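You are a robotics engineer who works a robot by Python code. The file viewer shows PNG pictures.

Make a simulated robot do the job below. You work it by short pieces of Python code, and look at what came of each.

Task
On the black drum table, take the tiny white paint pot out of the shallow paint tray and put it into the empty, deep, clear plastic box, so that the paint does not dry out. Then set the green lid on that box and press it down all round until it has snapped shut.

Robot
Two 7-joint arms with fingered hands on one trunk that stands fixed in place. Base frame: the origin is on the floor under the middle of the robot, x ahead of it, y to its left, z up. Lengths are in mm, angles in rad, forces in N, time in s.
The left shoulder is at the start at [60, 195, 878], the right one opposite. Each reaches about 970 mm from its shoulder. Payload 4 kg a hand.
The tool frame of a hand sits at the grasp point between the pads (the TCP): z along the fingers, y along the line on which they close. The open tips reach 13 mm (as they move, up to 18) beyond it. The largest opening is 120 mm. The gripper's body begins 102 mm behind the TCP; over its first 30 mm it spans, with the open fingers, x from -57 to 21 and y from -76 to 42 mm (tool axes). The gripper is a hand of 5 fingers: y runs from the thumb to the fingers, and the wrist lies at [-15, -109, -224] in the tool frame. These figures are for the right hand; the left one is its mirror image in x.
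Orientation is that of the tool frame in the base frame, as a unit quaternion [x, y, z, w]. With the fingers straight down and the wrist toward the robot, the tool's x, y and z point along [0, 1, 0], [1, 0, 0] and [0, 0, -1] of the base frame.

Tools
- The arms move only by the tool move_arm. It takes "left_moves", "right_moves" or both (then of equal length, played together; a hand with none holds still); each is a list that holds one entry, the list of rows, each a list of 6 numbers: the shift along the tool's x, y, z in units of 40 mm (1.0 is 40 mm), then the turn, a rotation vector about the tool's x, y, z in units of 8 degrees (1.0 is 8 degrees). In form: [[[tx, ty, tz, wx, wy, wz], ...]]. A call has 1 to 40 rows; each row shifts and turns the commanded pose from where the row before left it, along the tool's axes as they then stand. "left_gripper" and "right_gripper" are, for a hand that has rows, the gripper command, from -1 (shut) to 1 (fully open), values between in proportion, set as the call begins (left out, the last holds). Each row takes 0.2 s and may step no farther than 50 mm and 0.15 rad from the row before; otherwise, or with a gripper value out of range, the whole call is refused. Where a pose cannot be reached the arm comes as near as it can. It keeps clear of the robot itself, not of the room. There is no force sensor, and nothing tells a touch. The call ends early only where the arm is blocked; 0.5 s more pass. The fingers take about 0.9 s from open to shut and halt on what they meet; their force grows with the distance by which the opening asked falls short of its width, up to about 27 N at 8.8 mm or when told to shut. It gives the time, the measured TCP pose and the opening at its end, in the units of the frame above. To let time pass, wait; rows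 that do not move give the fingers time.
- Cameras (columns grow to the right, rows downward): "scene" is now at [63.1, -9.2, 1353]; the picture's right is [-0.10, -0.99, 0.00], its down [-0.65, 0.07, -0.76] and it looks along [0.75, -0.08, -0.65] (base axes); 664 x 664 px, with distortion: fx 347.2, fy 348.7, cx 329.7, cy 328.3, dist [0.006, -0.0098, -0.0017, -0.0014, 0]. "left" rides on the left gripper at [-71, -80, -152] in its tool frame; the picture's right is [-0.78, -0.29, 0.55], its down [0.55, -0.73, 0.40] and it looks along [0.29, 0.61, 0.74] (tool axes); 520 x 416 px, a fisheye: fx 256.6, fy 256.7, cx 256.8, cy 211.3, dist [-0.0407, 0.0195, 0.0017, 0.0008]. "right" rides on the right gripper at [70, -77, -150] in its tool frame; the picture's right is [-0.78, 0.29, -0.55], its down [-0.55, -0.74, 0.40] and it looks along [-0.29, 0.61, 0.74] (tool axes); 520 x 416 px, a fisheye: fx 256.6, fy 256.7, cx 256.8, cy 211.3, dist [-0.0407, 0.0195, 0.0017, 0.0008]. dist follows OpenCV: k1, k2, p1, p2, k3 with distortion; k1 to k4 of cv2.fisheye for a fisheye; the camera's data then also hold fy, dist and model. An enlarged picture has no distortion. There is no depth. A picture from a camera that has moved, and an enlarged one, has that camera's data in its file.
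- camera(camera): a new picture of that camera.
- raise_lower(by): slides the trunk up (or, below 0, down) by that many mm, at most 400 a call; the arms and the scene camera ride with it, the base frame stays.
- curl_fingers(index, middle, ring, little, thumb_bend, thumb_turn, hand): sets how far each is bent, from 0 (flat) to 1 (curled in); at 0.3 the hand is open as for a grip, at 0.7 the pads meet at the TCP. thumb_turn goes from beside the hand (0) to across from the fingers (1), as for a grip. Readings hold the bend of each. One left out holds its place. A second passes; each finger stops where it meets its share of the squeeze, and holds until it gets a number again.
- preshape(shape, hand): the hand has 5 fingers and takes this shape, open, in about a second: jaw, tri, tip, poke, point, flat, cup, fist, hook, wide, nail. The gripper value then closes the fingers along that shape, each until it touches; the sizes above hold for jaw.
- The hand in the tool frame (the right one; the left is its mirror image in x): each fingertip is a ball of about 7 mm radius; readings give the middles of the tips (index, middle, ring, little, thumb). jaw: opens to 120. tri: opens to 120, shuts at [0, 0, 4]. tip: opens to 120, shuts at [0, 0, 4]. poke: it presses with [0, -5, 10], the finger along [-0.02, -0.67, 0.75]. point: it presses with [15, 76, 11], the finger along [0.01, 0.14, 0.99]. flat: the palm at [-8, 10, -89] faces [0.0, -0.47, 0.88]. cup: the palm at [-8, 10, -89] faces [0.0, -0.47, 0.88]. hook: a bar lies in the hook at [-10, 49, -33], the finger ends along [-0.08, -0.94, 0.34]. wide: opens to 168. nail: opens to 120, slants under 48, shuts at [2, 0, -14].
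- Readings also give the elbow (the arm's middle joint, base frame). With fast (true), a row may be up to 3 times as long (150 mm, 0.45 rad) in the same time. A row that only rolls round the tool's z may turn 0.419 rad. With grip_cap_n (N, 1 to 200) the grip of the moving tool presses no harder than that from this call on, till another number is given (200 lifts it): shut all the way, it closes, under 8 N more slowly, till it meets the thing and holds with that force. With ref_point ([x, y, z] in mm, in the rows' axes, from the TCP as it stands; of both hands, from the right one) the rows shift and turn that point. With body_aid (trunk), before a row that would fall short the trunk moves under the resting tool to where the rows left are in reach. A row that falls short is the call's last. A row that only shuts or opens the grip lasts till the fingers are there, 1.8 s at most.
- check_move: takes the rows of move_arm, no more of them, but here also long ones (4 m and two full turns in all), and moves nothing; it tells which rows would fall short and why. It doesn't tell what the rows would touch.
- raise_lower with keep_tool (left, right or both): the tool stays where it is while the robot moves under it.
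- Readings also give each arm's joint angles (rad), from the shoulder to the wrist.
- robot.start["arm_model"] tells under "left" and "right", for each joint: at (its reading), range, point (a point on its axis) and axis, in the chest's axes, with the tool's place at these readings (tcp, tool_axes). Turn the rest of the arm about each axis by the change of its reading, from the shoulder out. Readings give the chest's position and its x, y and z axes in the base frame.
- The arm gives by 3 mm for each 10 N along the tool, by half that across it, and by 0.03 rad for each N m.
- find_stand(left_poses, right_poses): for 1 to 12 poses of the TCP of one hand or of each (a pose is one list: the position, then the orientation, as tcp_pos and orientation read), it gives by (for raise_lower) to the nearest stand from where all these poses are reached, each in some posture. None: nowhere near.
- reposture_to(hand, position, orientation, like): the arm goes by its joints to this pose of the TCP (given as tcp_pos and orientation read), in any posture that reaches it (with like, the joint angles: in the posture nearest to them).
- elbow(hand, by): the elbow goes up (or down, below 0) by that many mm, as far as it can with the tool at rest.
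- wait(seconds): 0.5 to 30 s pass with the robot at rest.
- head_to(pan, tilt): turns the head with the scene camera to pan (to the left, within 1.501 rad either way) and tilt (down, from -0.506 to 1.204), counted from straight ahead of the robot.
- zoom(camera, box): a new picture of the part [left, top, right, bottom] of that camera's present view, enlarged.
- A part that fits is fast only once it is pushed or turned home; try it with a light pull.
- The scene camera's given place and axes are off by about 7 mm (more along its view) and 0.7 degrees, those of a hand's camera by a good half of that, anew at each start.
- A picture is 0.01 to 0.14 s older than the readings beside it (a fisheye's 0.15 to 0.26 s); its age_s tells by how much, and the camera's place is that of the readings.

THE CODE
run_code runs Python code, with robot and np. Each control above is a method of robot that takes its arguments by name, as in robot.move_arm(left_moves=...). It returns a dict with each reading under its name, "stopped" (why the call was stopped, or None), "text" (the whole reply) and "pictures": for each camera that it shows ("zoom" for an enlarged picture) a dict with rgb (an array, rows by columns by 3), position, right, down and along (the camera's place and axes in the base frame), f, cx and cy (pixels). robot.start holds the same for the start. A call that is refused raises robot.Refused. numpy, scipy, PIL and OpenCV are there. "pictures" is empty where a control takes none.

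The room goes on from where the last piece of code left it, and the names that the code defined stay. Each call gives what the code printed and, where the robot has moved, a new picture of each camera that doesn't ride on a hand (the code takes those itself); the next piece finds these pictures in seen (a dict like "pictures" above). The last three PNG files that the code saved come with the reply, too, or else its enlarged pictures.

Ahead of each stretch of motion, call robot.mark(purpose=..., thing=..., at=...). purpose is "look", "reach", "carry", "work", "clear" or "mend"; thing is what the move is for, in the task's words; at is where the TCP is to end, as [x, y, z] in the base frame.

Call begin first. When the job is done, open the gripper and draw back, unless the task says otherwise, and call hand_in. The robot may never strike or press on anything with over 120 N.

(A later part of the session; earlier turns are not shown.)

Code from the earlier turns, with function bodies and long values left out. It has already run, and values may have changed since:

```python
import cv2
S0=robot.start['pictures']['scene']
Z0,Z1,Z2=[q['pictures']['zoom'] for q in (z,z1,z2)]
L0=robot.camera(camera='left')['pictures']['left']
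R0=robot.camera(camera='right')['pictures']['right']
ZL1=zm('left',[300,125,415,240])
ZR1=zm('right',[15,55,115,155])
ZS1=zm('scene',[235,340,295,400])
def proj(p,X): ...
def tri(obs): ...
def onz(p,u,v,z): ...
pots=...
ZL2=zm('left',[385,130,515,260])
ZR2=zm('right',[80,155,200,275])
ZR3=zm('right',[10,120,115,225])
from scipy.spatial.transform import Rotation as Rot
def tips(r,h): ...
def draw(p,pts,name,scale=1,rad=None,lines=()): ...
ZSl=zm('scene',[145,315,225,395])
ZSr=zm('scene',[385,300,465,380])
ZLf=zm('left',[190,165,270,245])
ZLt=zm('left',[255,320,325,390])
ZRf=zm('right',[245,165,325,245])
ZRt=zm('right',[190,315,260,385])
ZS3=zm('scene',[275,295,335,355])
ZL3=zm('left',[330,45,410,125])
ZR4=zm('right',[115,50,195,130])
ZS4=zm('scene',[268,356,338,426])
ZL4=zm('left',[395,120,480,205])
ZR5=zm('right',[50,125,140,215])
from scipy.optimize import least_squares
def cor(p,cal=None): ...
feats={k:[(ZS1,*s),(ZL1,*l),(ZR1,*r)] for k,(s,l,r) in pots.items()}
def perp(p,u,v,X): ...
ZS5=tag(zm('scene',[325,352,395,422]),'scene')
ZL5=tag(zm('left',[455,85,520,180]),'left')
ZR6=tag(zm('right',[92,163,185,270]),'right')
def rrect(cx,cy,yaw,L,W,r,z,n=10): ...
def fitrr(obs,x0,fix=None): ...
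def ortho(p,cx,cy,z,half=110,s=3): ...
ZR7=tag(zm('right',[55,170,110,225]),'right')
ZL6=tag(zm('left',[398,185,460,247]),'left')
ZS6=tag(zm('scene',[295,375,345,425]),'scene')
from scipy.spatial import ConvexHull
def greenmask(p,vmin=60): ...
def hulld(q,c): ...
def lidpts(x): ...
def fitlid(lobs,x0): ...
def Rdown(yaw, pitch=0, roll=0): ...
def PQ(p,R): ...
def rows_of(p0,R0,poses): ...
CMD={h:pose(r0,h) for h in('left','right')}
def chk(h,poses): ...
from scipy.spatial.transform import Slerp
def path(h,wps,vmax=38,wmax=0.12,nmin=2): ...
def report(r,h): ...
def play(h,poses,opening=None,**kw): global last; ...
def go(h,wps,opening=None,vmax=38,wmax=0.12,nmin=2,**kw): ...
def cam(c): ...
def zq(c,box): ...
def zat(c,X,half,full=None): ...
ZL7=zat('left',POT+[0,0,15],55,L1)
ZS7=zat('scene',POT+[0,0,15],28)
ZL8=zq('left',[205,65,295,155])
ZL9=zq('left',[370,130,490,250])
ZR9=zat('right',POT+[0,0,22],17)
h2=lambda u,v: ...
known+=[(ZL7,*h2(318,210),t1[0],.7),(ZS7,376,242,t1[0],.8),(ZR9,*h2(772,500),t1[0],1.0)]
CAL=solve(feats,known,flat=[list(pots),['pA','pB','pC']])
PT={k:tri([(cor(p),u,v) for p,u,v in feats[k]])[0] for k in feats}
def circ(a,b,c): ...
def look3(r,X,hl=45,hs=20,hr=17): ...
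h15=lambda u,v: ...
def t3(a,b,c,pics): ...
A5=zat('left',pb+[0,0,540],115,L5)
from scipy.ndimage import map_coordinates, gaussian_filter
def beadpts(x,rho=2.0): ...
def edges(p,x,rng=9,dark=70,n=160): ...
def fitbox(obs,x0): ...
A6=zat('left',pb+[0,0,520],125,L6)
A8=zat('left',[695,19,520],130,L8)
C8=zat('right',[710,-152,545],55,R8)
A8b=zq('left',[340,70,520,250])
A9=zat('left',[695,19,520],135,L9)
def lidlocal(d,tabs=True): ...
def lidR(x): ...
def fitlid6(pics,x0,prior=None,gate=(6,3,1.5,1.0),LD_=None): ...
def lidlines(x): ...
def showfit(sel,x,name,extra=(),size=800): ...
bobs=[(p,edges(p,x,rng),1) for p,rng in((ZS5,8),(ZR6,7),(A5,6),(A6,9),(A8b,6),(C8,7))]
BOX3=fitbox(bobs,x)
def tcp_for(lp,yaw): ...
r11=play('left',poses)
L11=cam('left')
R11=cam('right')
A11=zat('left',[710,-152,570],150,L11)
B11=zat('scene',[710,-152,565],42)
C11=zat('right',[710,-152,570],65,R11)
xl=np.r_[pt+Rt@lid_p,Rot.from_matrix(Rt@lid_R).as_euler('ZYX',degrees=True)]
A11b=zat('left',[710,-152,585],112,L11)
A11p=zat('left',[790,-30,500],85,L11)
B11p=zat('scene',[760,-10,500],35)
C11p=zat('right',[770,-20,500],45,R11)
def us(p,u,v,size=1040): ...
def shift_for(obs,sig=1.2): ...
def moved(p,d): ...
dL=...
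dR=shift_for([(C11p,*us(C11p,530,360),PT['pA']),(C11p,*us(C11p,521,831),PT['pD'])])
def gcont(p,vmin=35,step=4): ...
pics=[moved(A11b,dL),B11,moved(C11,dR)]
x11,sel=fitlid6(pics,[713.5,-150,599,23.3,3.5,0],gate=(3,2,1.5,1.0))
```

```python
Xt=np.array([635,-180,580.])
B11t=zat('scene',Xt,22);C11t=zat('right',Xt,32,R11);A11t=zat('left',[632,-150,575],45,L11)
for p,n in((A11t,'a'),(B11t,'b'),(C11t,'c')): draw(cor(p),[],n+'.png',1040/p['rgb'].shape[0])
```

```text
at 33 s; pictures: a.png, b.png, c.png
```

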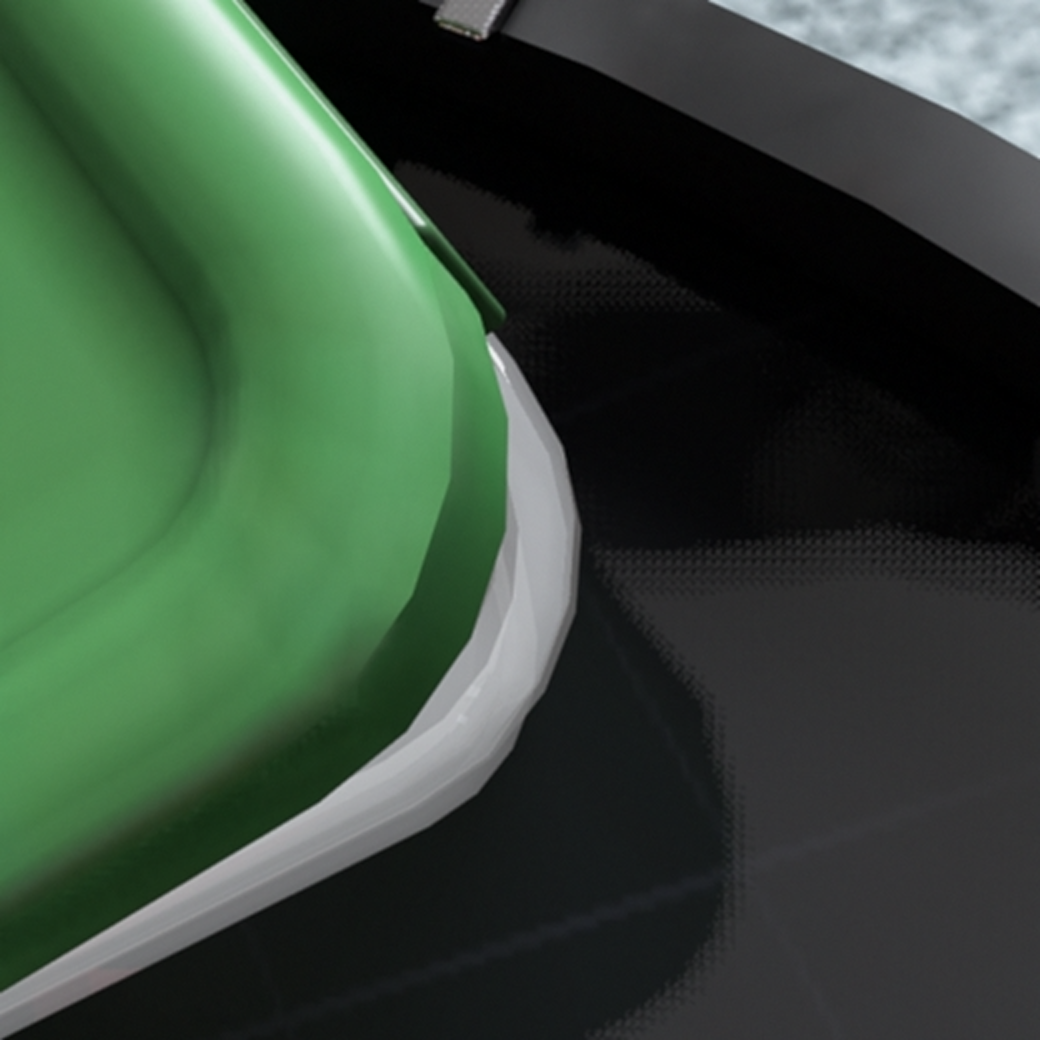

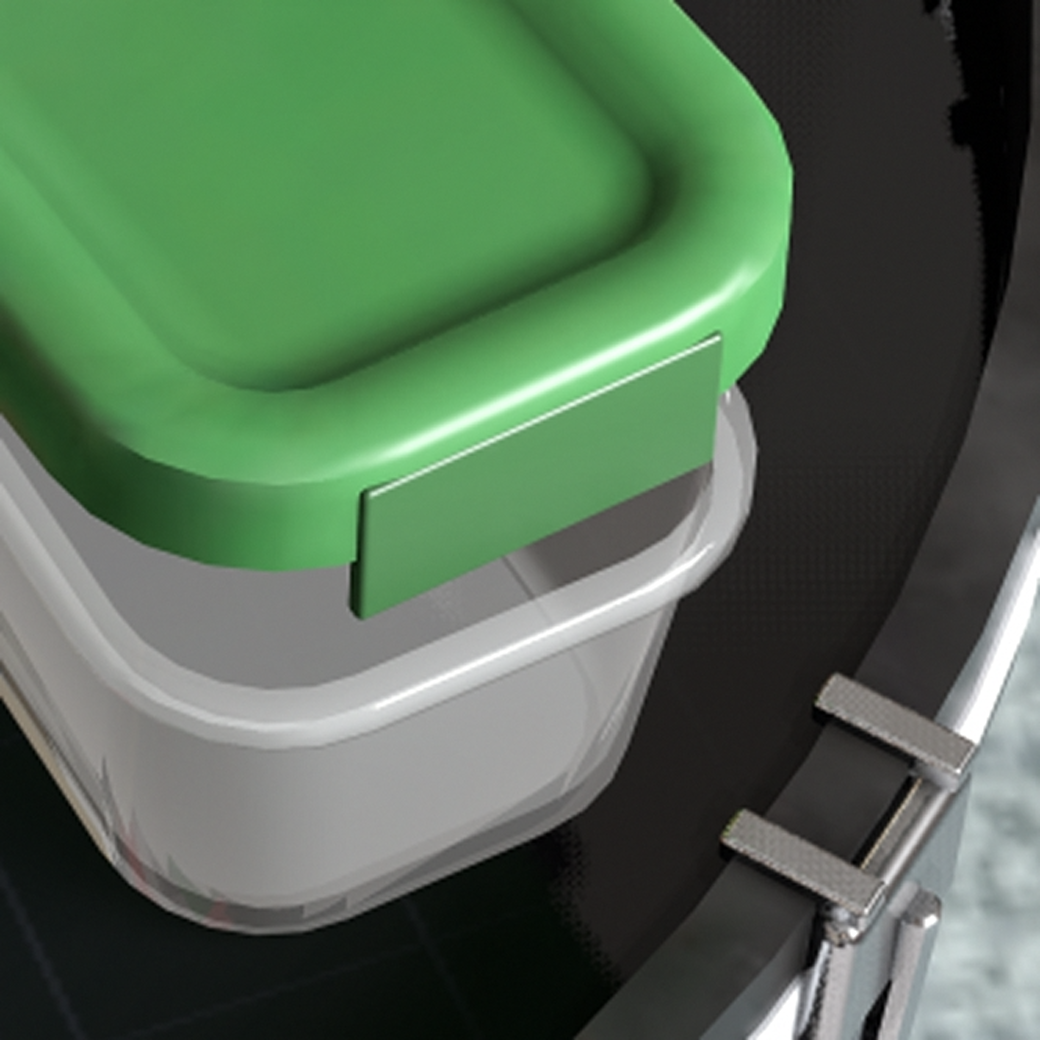

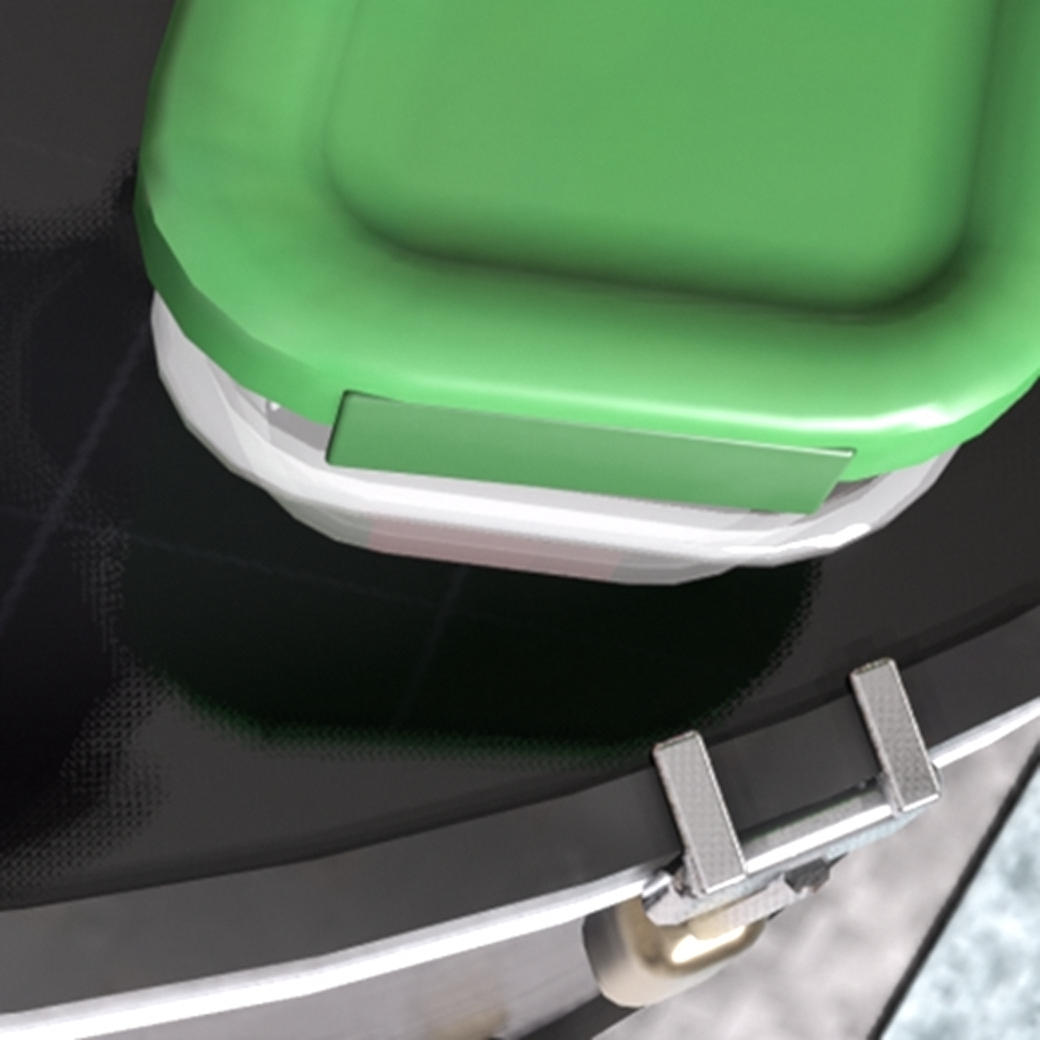

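```python
import time
ST={'S0':[S0,Z0,Z1,Z2,ZS1,ZS3,ZS4,ZSl,ZSr,ZS5,ZS6],'R0':[R0,ZR1,ZR2,ZR3,ZR4,ZR5,ZRf,ZRt,ZR6,ZR7],'L0':[L0,ZL1,ZL2,ZL3,ZL4,ZLf,ZLt,ZL5,ZL6],
'L1':[ZL7,ZL8,ZL9],'S1':[ZS7],'R1':[ZR9],'L5':[A5],'L6':[A6],'L8':[A8,A8b],'L9':[A9],'L11':[A11,A11b,A11p,A11t],'S11':[B11,B11p,B11t],'R11':[C11,C11p,C11t]}
for k,v in ST.items():
    for p in v: p['st']=k
F2={k:list(v) for k,v in feats.items()}
U=lambda p,u,v:(p,*us(p,u,v))
F2['pA']+=[U(B11p,308,353),U(C11p,530,360),U(A11,349,973),U(A8,327,168)]
F2['pB']+=[U(B11p,641,309),U(A11p,445,718),U(A8,449,72),U(A9,544,68)]
F2['pC']+=[U(B11p,823,551),U(A11p,702,568),U(A8,601,141),U(A9,713,133)]
F2['pD']=[U(B11p,737,732),U(C11p,521,831),U(A11p,916,721)]
F2['c1']=[U(B11t,731,821),U(C11t,675,739),U(A11t,462,24),U(A5,863,582)]
F2['c2']=[U(B11t,828,684),U(C11t,871,665),U(A11b,827,163),U(A5,851,457)]
def lidshape(d):
    L,W,r,h,bw,bh=d[:6]
    return np.vstack([rrect(0,0,0,L,W,r,-h,6),rrect(0,0,0,L,W,r,-bh,6),rrect(0,0,0,L-bw*0.6,W-bw*0.6,r-bw*0.3,-0.3*bh,6),rrect(0,0,0,L-2*bw,W-2*bw,r-bw,0,6)])
def tabpt(d,side,top): return np.array([-(d[0]/2+d[6]),side*d[7],-(d[8] if top else d[9])])
def beadshape(x):
    cx,cy,yaw,L,W,r,z,rho=x
    return np.vstack([rrect(cx,cy,yaw,L-2*rho*(1-np.cos(a)),W-2*rho*(1-np.cos(a)),r-rho*(1-np.cos(a)),z+rho*np.sin(a),6) for a in np.radians([-60,-30,0,30,60,90])])
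def P_(q,X):
    X=X-q['position'];w=X@q['along'];return np.c_[X@q['right']/w*q['f']+q['cx'],X@q['down']/w*q['f']+q['cy']]
def sild(q,P,c,off=0.0):
    h=ConvexHull(P_(q,P));D=c@h.equations[:,:2].T+h.equations[:,2];k=D.argmax(1);d=D.max(1)+off
    n=h.equations[k,:2];xn=np.c_[(c[:,0]-q['cx'])/q['f'],(c[:,1]-q['cy'])/q['f']]
    return d*((P.mean(0)-q['position'])@q['along'])/q['f']/np.sqrt(1+((xn*n).sum(1))**2)
tab0=[(ZR7,281,383,1,0),(ZR7,280,351,1,1),(ZS6,474,425,1,0),(ZS6,473,366,1,1),(*U(A5,336,684),1,0),(*U(A5,298,690),1,1),(*U(A6,361,767),1,0),(*U(A6,300,777),1,1),(*U(A6,258,574),-1,1)]
tab11=[(*U(B11t,365,497),1,1),(*U(C11t,346,397),1,1),(*U(A11t,424,226),1,1),(*U(B11t,360,620),1,0),(*U(C11t,327,463),1,0),(*U(A11t,505,317),1,0),(*U(B11t,722,337),-1,1),(*U(C11t,855,453),-1,1),(*U(B11t,714,459),-1,0),(*U(C11t,819,514),-1,0)]
sil0=[(p,gcont(p,vmin=60,step=14)) for p in (ZS4,ZL2,ZR3,A8,A9,A6)]
sil11=[(p,gcont(p,vmin=25,step=8)) for p in (A11b,B11,C11,A11t)]
silb=[(p,c[::3]) for p,c,w in bobs if p is not C8]+[(p,edges(p,BOX3,rng,n=260)[::2]) for p,rng in((A11t,16),(C11t,7),(B11t,8))]
print([len(c) for p,c in silb])
stn=list(ST);NS=len(stn)
def unp(x):
    cal={c:x[6*i:6*i+6]*np.array([1,1,1,.001,.001,.001]) for i,c in enumerate(('scene','left','right'))}
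    st={k:x[18+6*i:24+6*i]*np.array([1,1,1,.001,.001,.001]) for i,k in enumerate(stn)};y=x[18+6*NS:]
    return cal,st,y[:8],y[8:18],y[18:22],y[22:28]
def corS(p,cal,st):
    return cor(p,{p['cam']:cal[p['cam']]+st[p['st']]})
def BA(x,sil0,sil11,silb,split=False):
    cal,st,bx,ld,l0,l1=unp(x);cache={}
    def C(p):
        if id(p) not in cache: cache[id(p)]=corS(p,cal,st)
        return cache[id(p)]
    o={};P={};a=[]
    for k,obs in F2.items():
        ob=[(C(p),u,v) for p,u,v in obs];X,_=tri(ob);P[k]=X
        for p,u,v in ob: a+=list(perp(p,u,v,X)/0.4)
    o['feat']=np.array(a)
    o['known']=np.concatenate([perp(C(p),u,v,X)/(s*1.3) for p,u,v,X,s in known])
    o['flat']=np.concatenate([(lambda zz:(zz-zz.mean())/0.4)(np.array([P[k][2] for k in g])) for g in(list(pots),['pA','pB','pC','pD'])])
    R0_=lidR([0,0,0,l0[3],0,0]);R1_=lidR(l1);S=lidshape(ld)
    o['tab0']=np.concatenate([perp(C(p),u,v,R0_@tabpt(ld,s,t)+l0[:3])/0.5 for p,u,v,s,t in tab0])
    o['tab11']=np.concatenate([perp(C(p),u,v,R1_@tabpt(ld,s,t)+l1[:3])/0.35 for p,u,v,s,t in tab11])
    o['sil0']=[sild(C(p),S@R0_.T+l0[:3],c,0.2)/0.7 for p,c in sil0]
    o['sil11']=[sild(C(p),S@R1_.T+l1[:3],c,0.2)/0.7 for p,c in sil11]
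    Bs=beadshape(bx);o['silb']=[sild(C(p),Bs,c)/0.7 for p,c in silb]
    pri=[x[:6]/np.array([6,6,9,10,10,10]),x[6:12]/np.array([3,3,4,6,6,6]),x[12:18]/np.array([3,3,4,6,6,6]),x[18:18+6*NS]/np.tile([.6,.6,.6,1.3,1.3,1.3],NS),[(bx[7]-2)/0.7,(ld[4]-4)/1.5,(ld[5]-4)/1.5]]
    o['pri']=np.concatenate(pri)
    if split: return o,P
    return np.concatenate([np.concatenate(v) if isinstance(v,list) else v for v in o.values()])
x0=np.r_[np.concatenate([CAL[c]*np.array([1,1,1,1000,1000,1000]) for c in('scene','left','right')]),np.zeros(6*NS),BOX3,2,[167.6,96.9,28.9,18.3,4,4,1.5,24.5,7,27.5],[695.2,19.3,527.7,90.1],[713,-149.5,600,23,4,0]]
xx=x0;t0=time.time()
for gate in (3.5,1.5):
    o,_=BA(xx,sil0,sil11,silb,True)
    s0,s1,sb=[[(p,c[np.abs(d*0.7)<gate]) for (p,c),d in zip(S_,o[k])] for S_,k in((sil0,'sil0'),(sil11,'sil11'),(silb,'silb'))]
    s=least_squares(BA,xx,args=(s0,s1,sb),loss='soft_l1',max_nfev=12,x_scale='jac');xx=s.x;print(s.cost,len(s.fun),time.time()-t0)
cal,st,bx,ld,l0,l1=unp(xx);sd=np.sqrt(np.diag(np.linalg.inv(s.jac.T@s.jac)))
print(xx[:18].reshape(3,6));print(xx[18:18+6*NS].reshape(-1,6));print('box',bx,np.degrees(bx[2]));print('lid dims',ld);print('rest',l0);print('now',l1,'sd',sd[-6:])
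o,PP=BA(xx,s0,s1,sb,True)
for k,v in o.items(): print(k,[round(float(np.sqrt(np.mean(d**2))),2) for d in (v if isinstance(v,list) else [v])],[len(d) for d in (v if isinstance(v,list) else [v])])
print(PP['pA'],PP['pD'],PP['c1'],PP['c2'])
```

```text
[28, 35, 40, 28, 37, 39, 15, 10]
373.5980842541993 1247 29.10901641845703
156.71184945424488 1172 51.63791489601135
[[ -1.2    5.64  -4.39 -10.82  -6.33   4.07]
 [ -0.19  -3.24  -1.2    3.32  -2.32   0.91]
 [ -2.48  -3.47 -11.68   5.52   3.77   4.47]]
[[-0.09  0.08  0.15 -0.01  0.33  0.7 ]
 [-0.29 -0.17 -0.72  0.2  -0.08  0.46]
 [ 0.04 -0.46 -0.91  0.67  1.28  0.62]
 [ 0.18  0.04  0.22 -0.12 -0.18 -1.48]
 [-0.08  0.01 -0.02 -0.07 -0.47  0.02]
 [-0.09 -0.06 -0.15  0.33 -0.52  0.08]
 [ 0.69  0.33 -0.04  0.22  1.33  0.49]
 [-1.63 -0.6  -0.8  -0.11 -0.69  0.39]
 [ 0.1   0.21  0.6   0.7  -0.25  1.17]
 [ 0.06  0.2   0.24  0.15  0.01  0.02]
 [-0.29 -0.02  0.15 -3.12 -1.28 -5.66]
 [ 0.16 -0.05 -0.15 -0.04  0.03 -0.63]
 [ 0.31  0.14  1.07 -0.34  0.85 -0.36]]
box [ 709.92 -151.45    0.35  163.78   91.35   26.88  556.77    2.98] 20.259040567628332
lid dims [168.39  96.88  29.22  17.42   4.55   2.59  -0.27  24.53   6.22  27.13]
rest [694.79  19.62 527.36  90.24]
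now [ 713.89 -148.75  599.6    22.51    4.71    0.57] sd [0.73 0.41 1.32 0.16 0.21 0.28]
feat [0.56] [190]
known [0.54] [26]
flat [1.12] [12]
tab0 [0.67] [18]
tab11 [0.71] [20]
sil0 [0.32, 0.56, 0.58, 0.43, 0.46, 0.37] [100, 43, 58, 33, 43, 19]
sil11 [0.66, 0.9, 0.61, 0.48] [81, 72, 59, 70]
silb [0.22, 0.39, 0.21, 0.26, 0.3, 0.83, 0.56, 0.36] [28, 35, 40, 28, 37, 38, 13, 10]
pri [0.87] [99]
[810.75  34.21 500.01] [700.06 -49.71 500.17] [ 625.71 -206.65  533.04] [ 643.58 -221.99  534.01]
at 33 s; pictures: none, as the robot has not moved
```

```python
CAL=cal;BX=bx.copy();LDIM=ld.copy()
def retarget(lnow,ltgt):
    D=lidR(ltgt)@lidR(lnow).T;p,R=CMD['left']
    return np.array(ltgt[:3])+D@(p-lnow[:3]),D@R
lt=np.array([BX[0],BX[1],590,np.degrees(BX[2]),0,0])
pn,Rn=retarget(l1,lt);print(pn,CMD['left'][0])
p0,R0c=CMD['left'];sl=Slerp([0,1],Rot.from_matrix([R0c,Rn]))
poses=[(p0+(pn-p0)*np.array([f,f,g]),sl(f).as_matrix()) for f,g in((.25,.1),(.65,.35),(.9,.7),(1,1))]
r12=play('left',poses)
def shots(zc):
    L=cam('left');R=cam('right');Xt=np.array([635,-180,zc-25.])
    return dict(A=zat('left',[710,-152,zc-12],112,L),B=zat('scene',[710,-152,zc-30],42),C=zat('right',[710,-152,zc-25],65,R),At=zat('left',[632,-150,zc-25],45,L),Bt=zat('scene',Xt,22),Ct=zat('right',Xt,32,R),Bf=zat('scene',[770,-80,zc-25],22))
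def lidl(x):
    L,W,r,h,bw,bh=LDIM[:6];R=lidR(x)
    tb=np.array([tabpt(LDIM,s,t) for s,t in((1,1),(1,0),(-1,0),(-1,1),(1,1))])
    return [rrect(0,0,0,L,W,r,zz,6)@R.T+x[:3] for zz in(-h,-bh)]+[tb@R.T+x[:3]]
S12=shots(590)
for k,n in(('At','a'),('Bt','b'),('Ct','c')): draw(cor(S12[k]),[],n+'.png',1040/S12[k]['rgb'].shape[0])
for k in('At','Bt','Ct'):
    p=S12[k];print(k,((proj(cor(p),lidl(lt)[2][:4])+.5)*1040/p['rgb'].shape[0]-.5).round().tolist(),((proj(cor(p),[PP['c1'],PP['c2']])+.5)*1040/p['rgb'].shape[0]-.5).round().tolist())
```

```text
[ 704.66 -149.16  581.19] [ 707.86 -146.85  591.2 ]
left t 33.9 stopped None tcp [ 705.3 -148.2  584. ] err [0.64 0.96 2.81] rot err(deg) [-0.12  0.03 -0.02] open 98.2 chest z 878.4
  tips [[-6.2, 57.8, 5.0], [10.5, 57.9, 5.7], [27.1, 56.6, -0.3], [42.6, 57.2, -14.9], [-1.1, -50.5, 4.1]] bend [0.36, 0.36, 0.37, 0.39, 0.39, 0.99]
At [[477.0, 261.0], [556.0, 351.0], [188.0, -85.0], [92.0, -195.0]] [[442.0, -35.0], [215.0, -100.0]]
Bt [[361.0, 520.0], [350.0, 630.0], [709.0, 479.0], [725.0, 368.0]] [[737.0, 725.0], [831.0, 587.0]]
Ct [[338.0, 427.0], [326.0, 474.0], [790.0, 536.0], [823.0, 495.0]] [[705.0, 698.0], [897.0, 626.0]]
at 34 s; pictures: scene, a.png, b.png, c.png
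```

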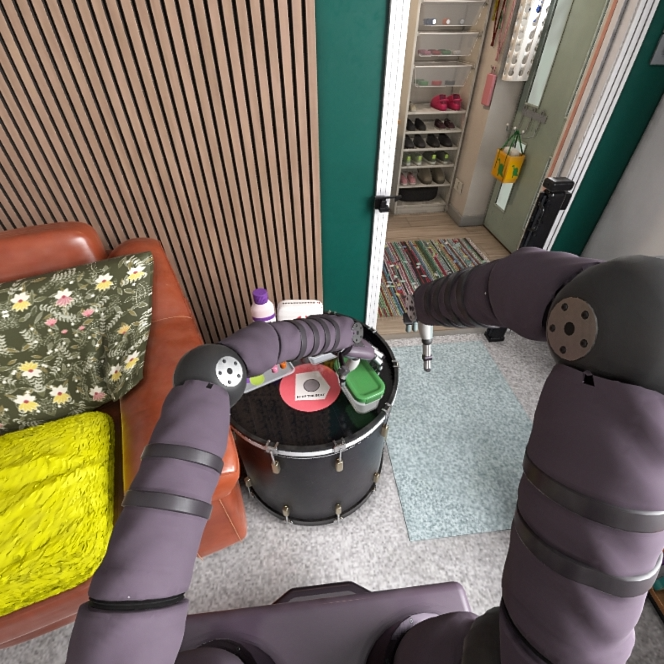

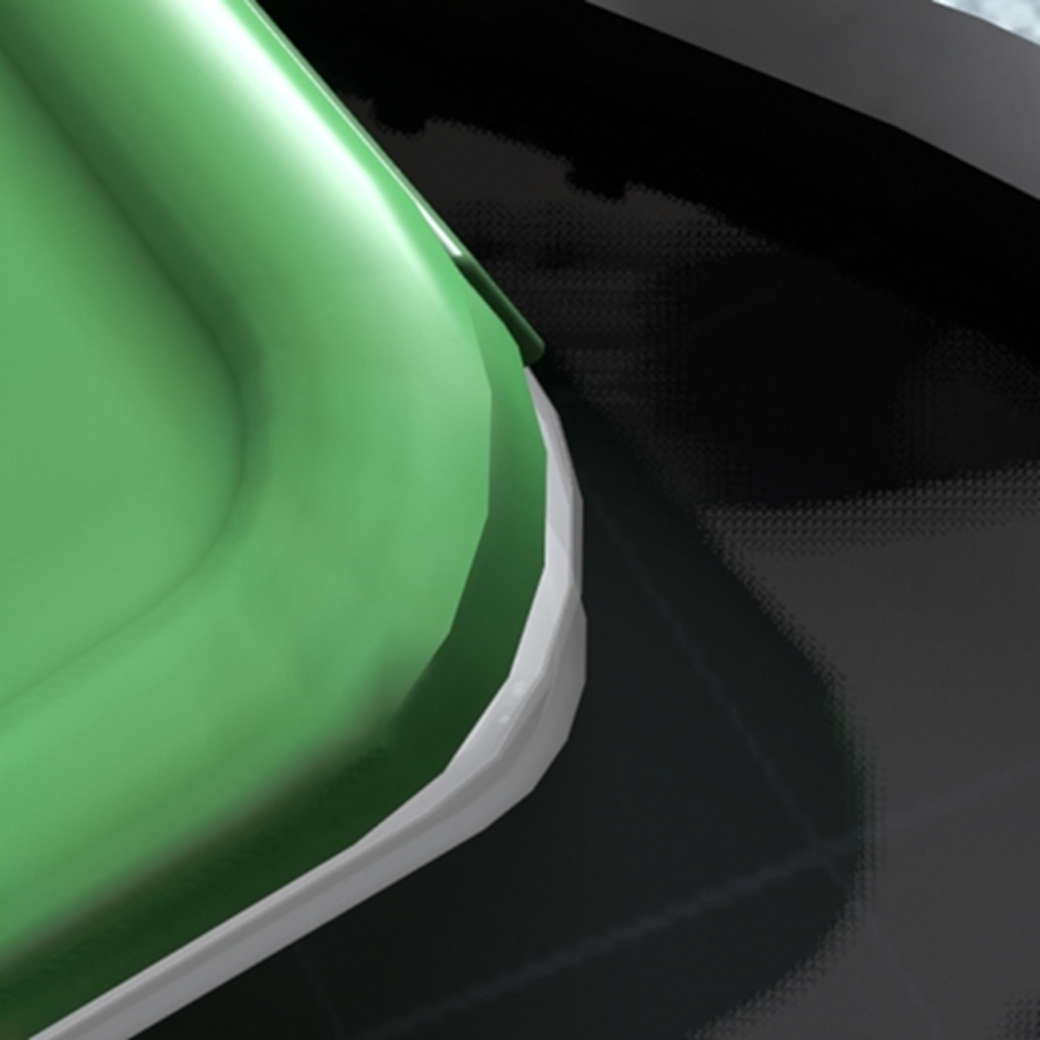

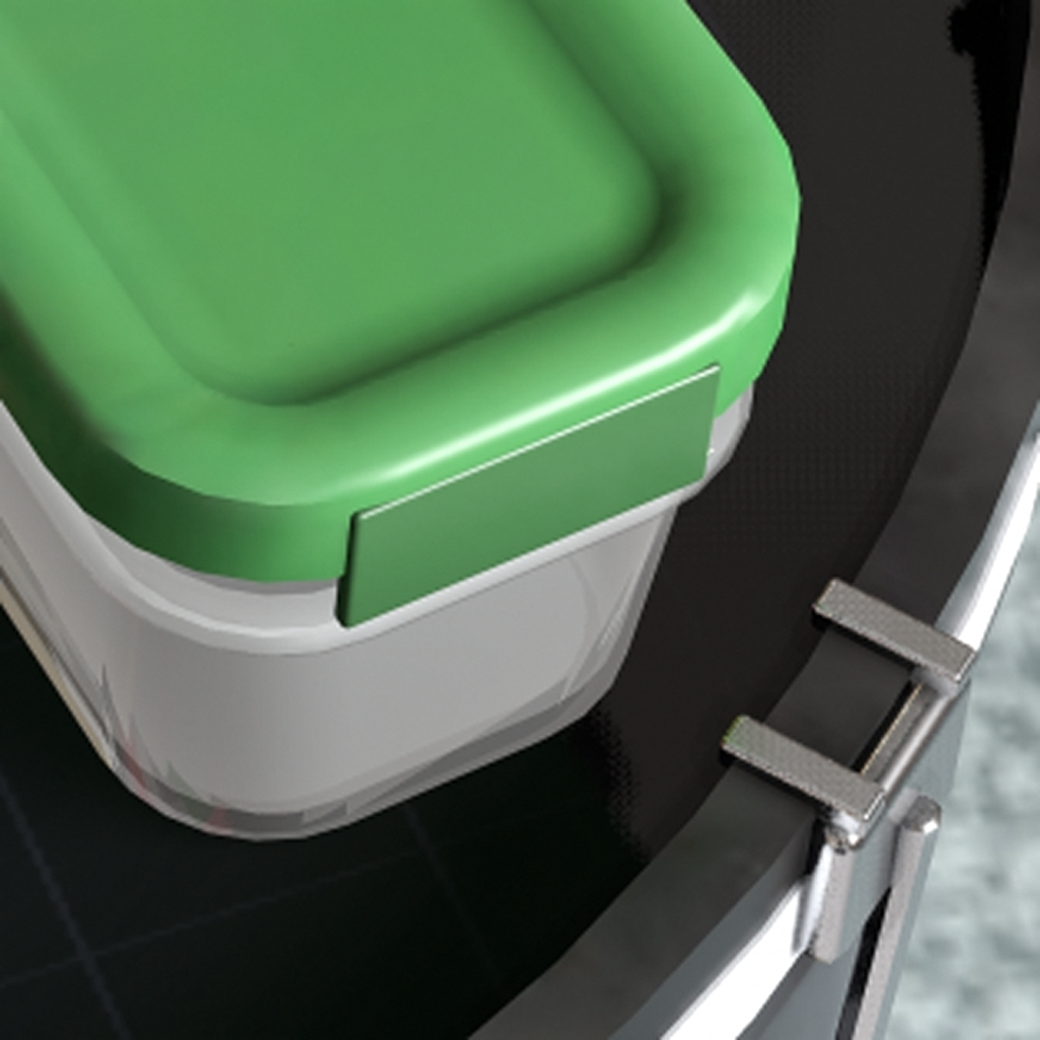

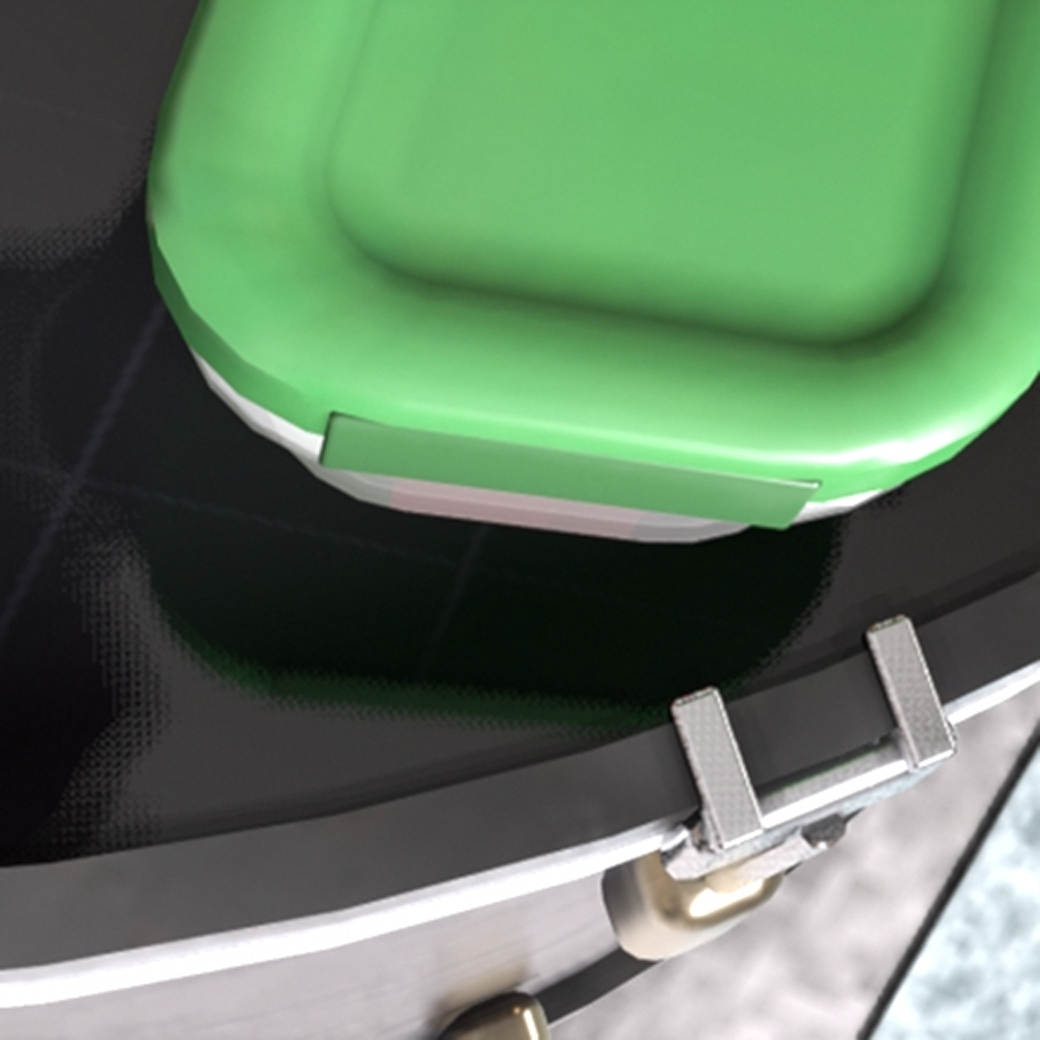

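```python
def fitlid2(groups,x0,tabs=(),marks=(),rims=(),gate=(2.5,1.2)):
    # groups: {station:[pics]} ; per-station pose nuisance
    names=list(groups);sil=[]
    for k,v in groups.items():
        for p in v: p['st']=k;sil.append((p,gcont(p,vmin=25,step=6)))
    S=lidshape(LDIM);Bs=beadshape(BX)
    def res(x,sil,split=False):
        st={k:x[6+6*i:12+6*i]*np.array([1,1,1,.001,.001,.001]) for i,k in enumerate(names)};R=lidR(x)
        C=lambda p:corS(p,CAL,st)
        a=[sild(C(p),S@R.T+x[:3],c,0.2)/0.7 for p,c in sil]
        if split: return a
        a+=[perp(C(p),u,v,R@tabpt(LDIM,s,t)+x[:3])/0.35 for p,u,v,s,t in tabs]
        a+=[perp(C(p),u,v,PP[k])/0.25 for p,u,v,k in marks]
        a+=[sild(C(p),Bs,c)/0.7 for p,c in rims]
        a.append(x[6:]/np.tile([.7,.7,.7,1.5,1.5,1.5],len(names)))
        return np.concatenate(a)
    x=np.r_[x0,np.zeros(6*len(names))]
    for g in gate:
        s1=[(p,c[np.abs(d*.7)<g]) for (p,c),d in zip(sil,res(x,sil,True))];s1=[(p,c) for p,c in s1 if len(c)]
        s=least_squares(res,x,args=(s1,),loss='soft_l1',x_scale='jac',max_nfev=20);x=s.x
    sd=np.sqrt(np.diag(np.linalg.inv(s.jac.T@s.jac)))[:6]
    print('lid',x[:6],'sd',sd,'rms',[round(float(np.sqrt(np.mean(d**2)))*.7,2) for d in res(x,s1,True)],[len(c) for p,c in s1]);print(x[6:].reshape(-1,6))
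    st={k:x[6+6*i:12+6*i]*np.array([1,1,1,.001,.001,.001]) for i,k in enumerate(names)}
    return x[:6],st
S=S12
Ap=zat('left',[790,-30,500],85);S['Ap']=Ap;Ap['st']='L'
print((proj(cor(Ap),[PP['pB'],PP['pC'],PP['pD']])+.5)*2-.5,(proj(cor(S['A']),[PP['c1'],PP['c2']])+.5)*2-.5)
draw(cor(Ap),[],'a.png',2);draw(cor(S['A']),[],'b.png',2,lines=lidl(lt));draw(cor(S['B']),[],'c.png',1040/664,lines=lidl(lt));
```

```text
[[433.94 763.23]
 [681.96 596.99]
 [908.54 752.58]] [[910.35 150.5 ]
 [816.77 123.58]]
at 34 s; pictures: a.png, b.png, c.png
```

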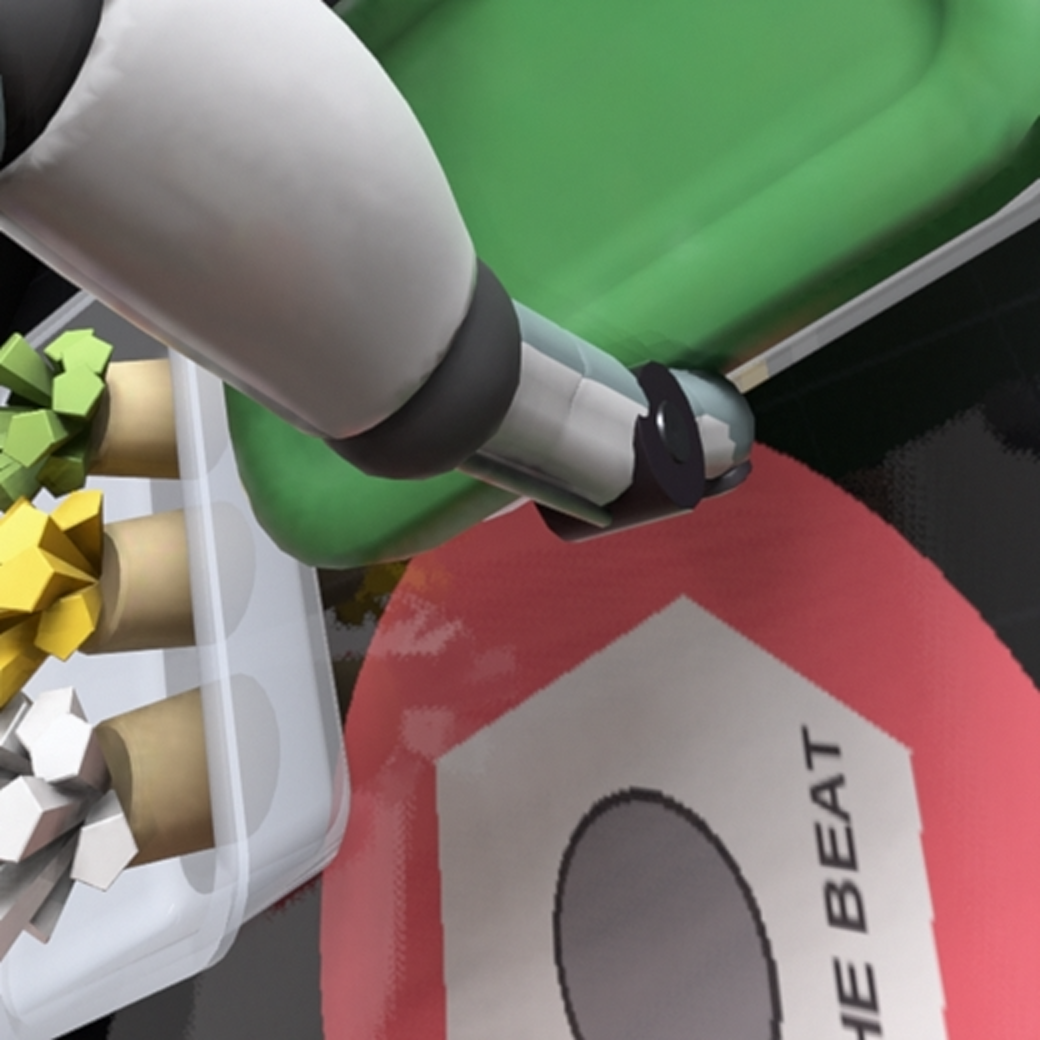

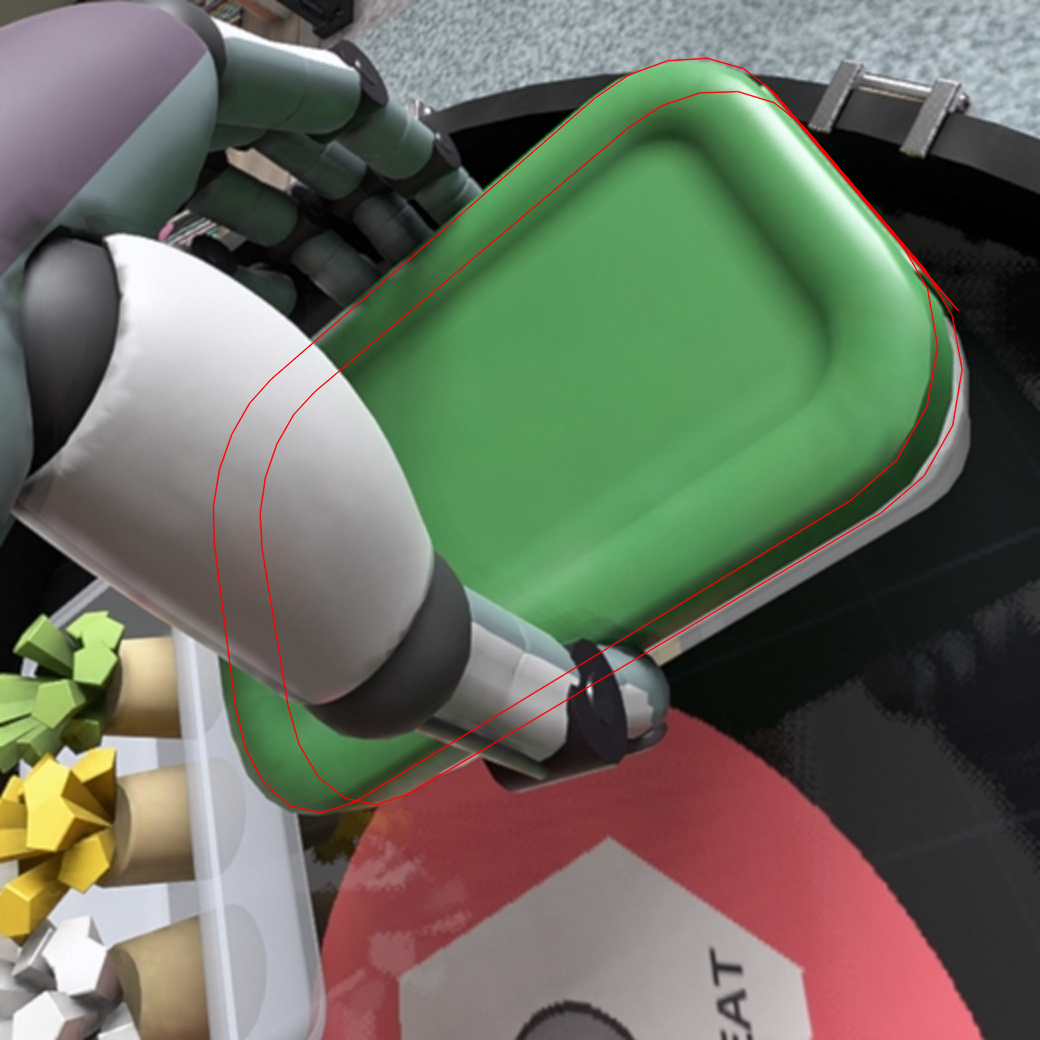

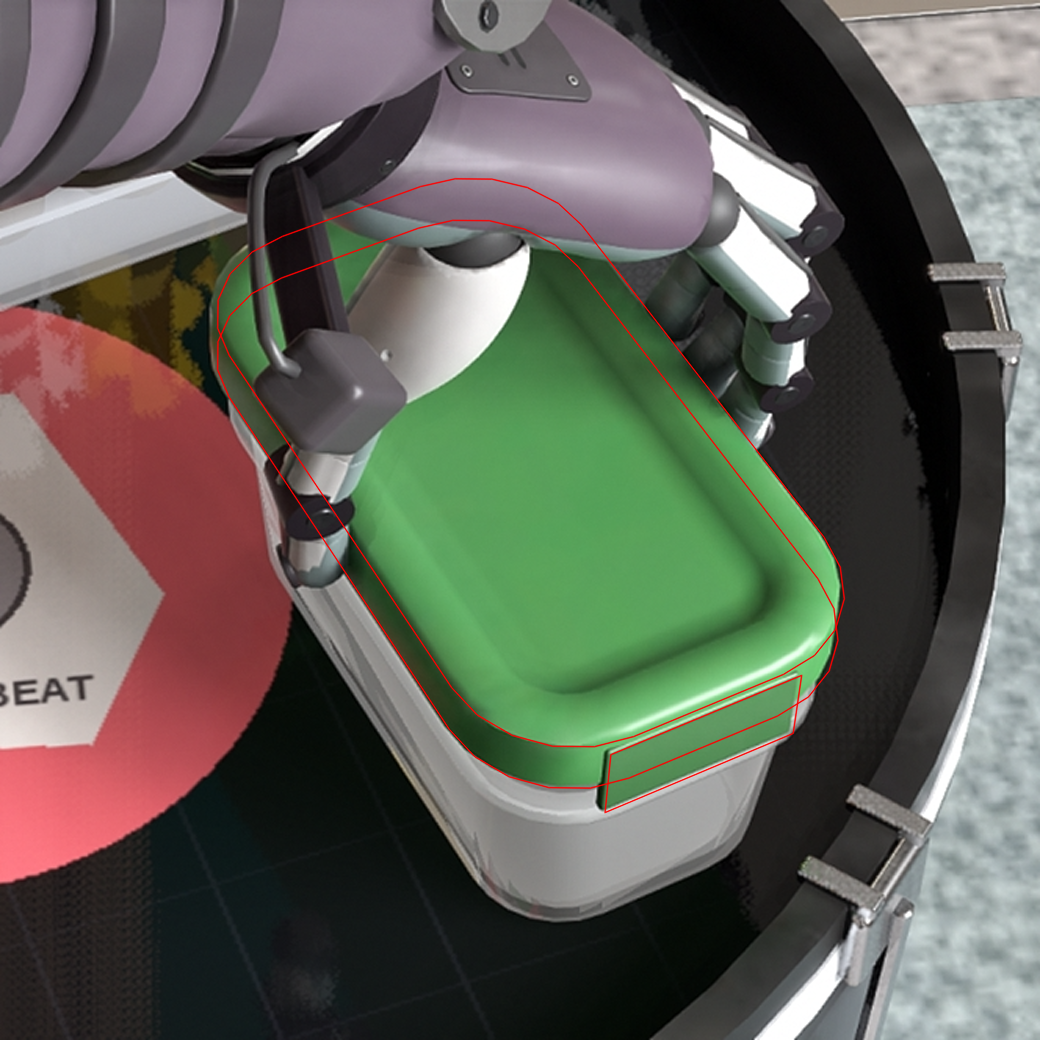

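```python
At,Bt,Ct=S['At'],S['Bt'],S['Ct']
tabs=[(*U(Bt,356,519),1,1),(*U(Bt,345,628),1,0),(*U(Bt,703,476),-1,0),(*U(Bt,718,367),-1,1),(*U(Ct,332,417),1,1),(*U(Ct,320,464),1,0),(*U(Ct,788,529),-1,0),(*U(Ct,822,486),-1,1),(*U(At,463,252),1,1),(*U(At,546,349),1,0)]
marks=[(*U(Bt,731,726),'c1'),(*U(Bt,828,589),'c2'),(*U(S['B'],164,594),'pC'),(*U(Ct,694,695),'c1'),(*U(Ct,888,622),'c2'),(*U(Ap,437,761),'pB'),(*U(Ap,685,594),'pC'),(*U(Ap,912,750),'pD'),(*U(S['A'],912,149),'c1'),(*U(S['A'],820,123),'c2')]
l12,st12=fitlid2({'L':[S['A'],At,Ap],'S':[S['B'],Bt,S['Bf']],'R':[S['C'],Ct]},lt,tabs,marks)
print(l12-lt)
```

```text
lid [ 710.53 -152.02  590.45   20.05   -0.47   -0.12] sd [0.2  0.15 0.29 0.1  0.15 0.21] rms [0.42, 0.36, 0.34, 0.42, 0.26, 0.78, 0.58, 0.73] [104, 97, 41, 79, 88, 31, 83, 77]
[[ 0.09  0.06 -0.25 -0.5  -1.71  1.28]
 [ 0.06 -0.21 -1.52  0.28  0.4  -0.21]
 [ 0.37 -0.61  1.29 -0.4   0.97  0.78]]
[ 0.61 -0.57  0.45 -0.21 -0.47 -0.12]
at 34 s; pictures: none, as the robot has not moved
```

```python
pn,Rn=retarget(l12,lt)
r13=play('left',[(pn+[0,0,-dz],Rn) for dz in(1.5,4.5,8.5,13,17,20)])
S13=shots(570);lt13=lt-[0,0,20,0,0,0]
for k,n in(('A','a'),('B','b'),('C','c')): draw(cor(S13[k]),[],n+'.png',1040/S13[k]['rgb'].shape[0],lines=lidl(lt13))
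```

```text
left t 35.4 stopped None tcp [ 705.1 -148.8  567.4] err [ 1.14 -0.18  6.62] rot err(deg) [-0.23 -0.25  0.01] open 96.8 chest z 878.6
  tips [[-6.2, 57.8, 5.0], [11.1, 56.8, 4.0], [26.7, 56.1, 0.3], [42.6, 57.2, -14.9], [-1.1, -50.5, 4.1]] bend [0.36, 0.37, 0.38, 0.39, 0.39, 0.98]
at 35 s; pictures: scene, a.png, b.png, c.png
```

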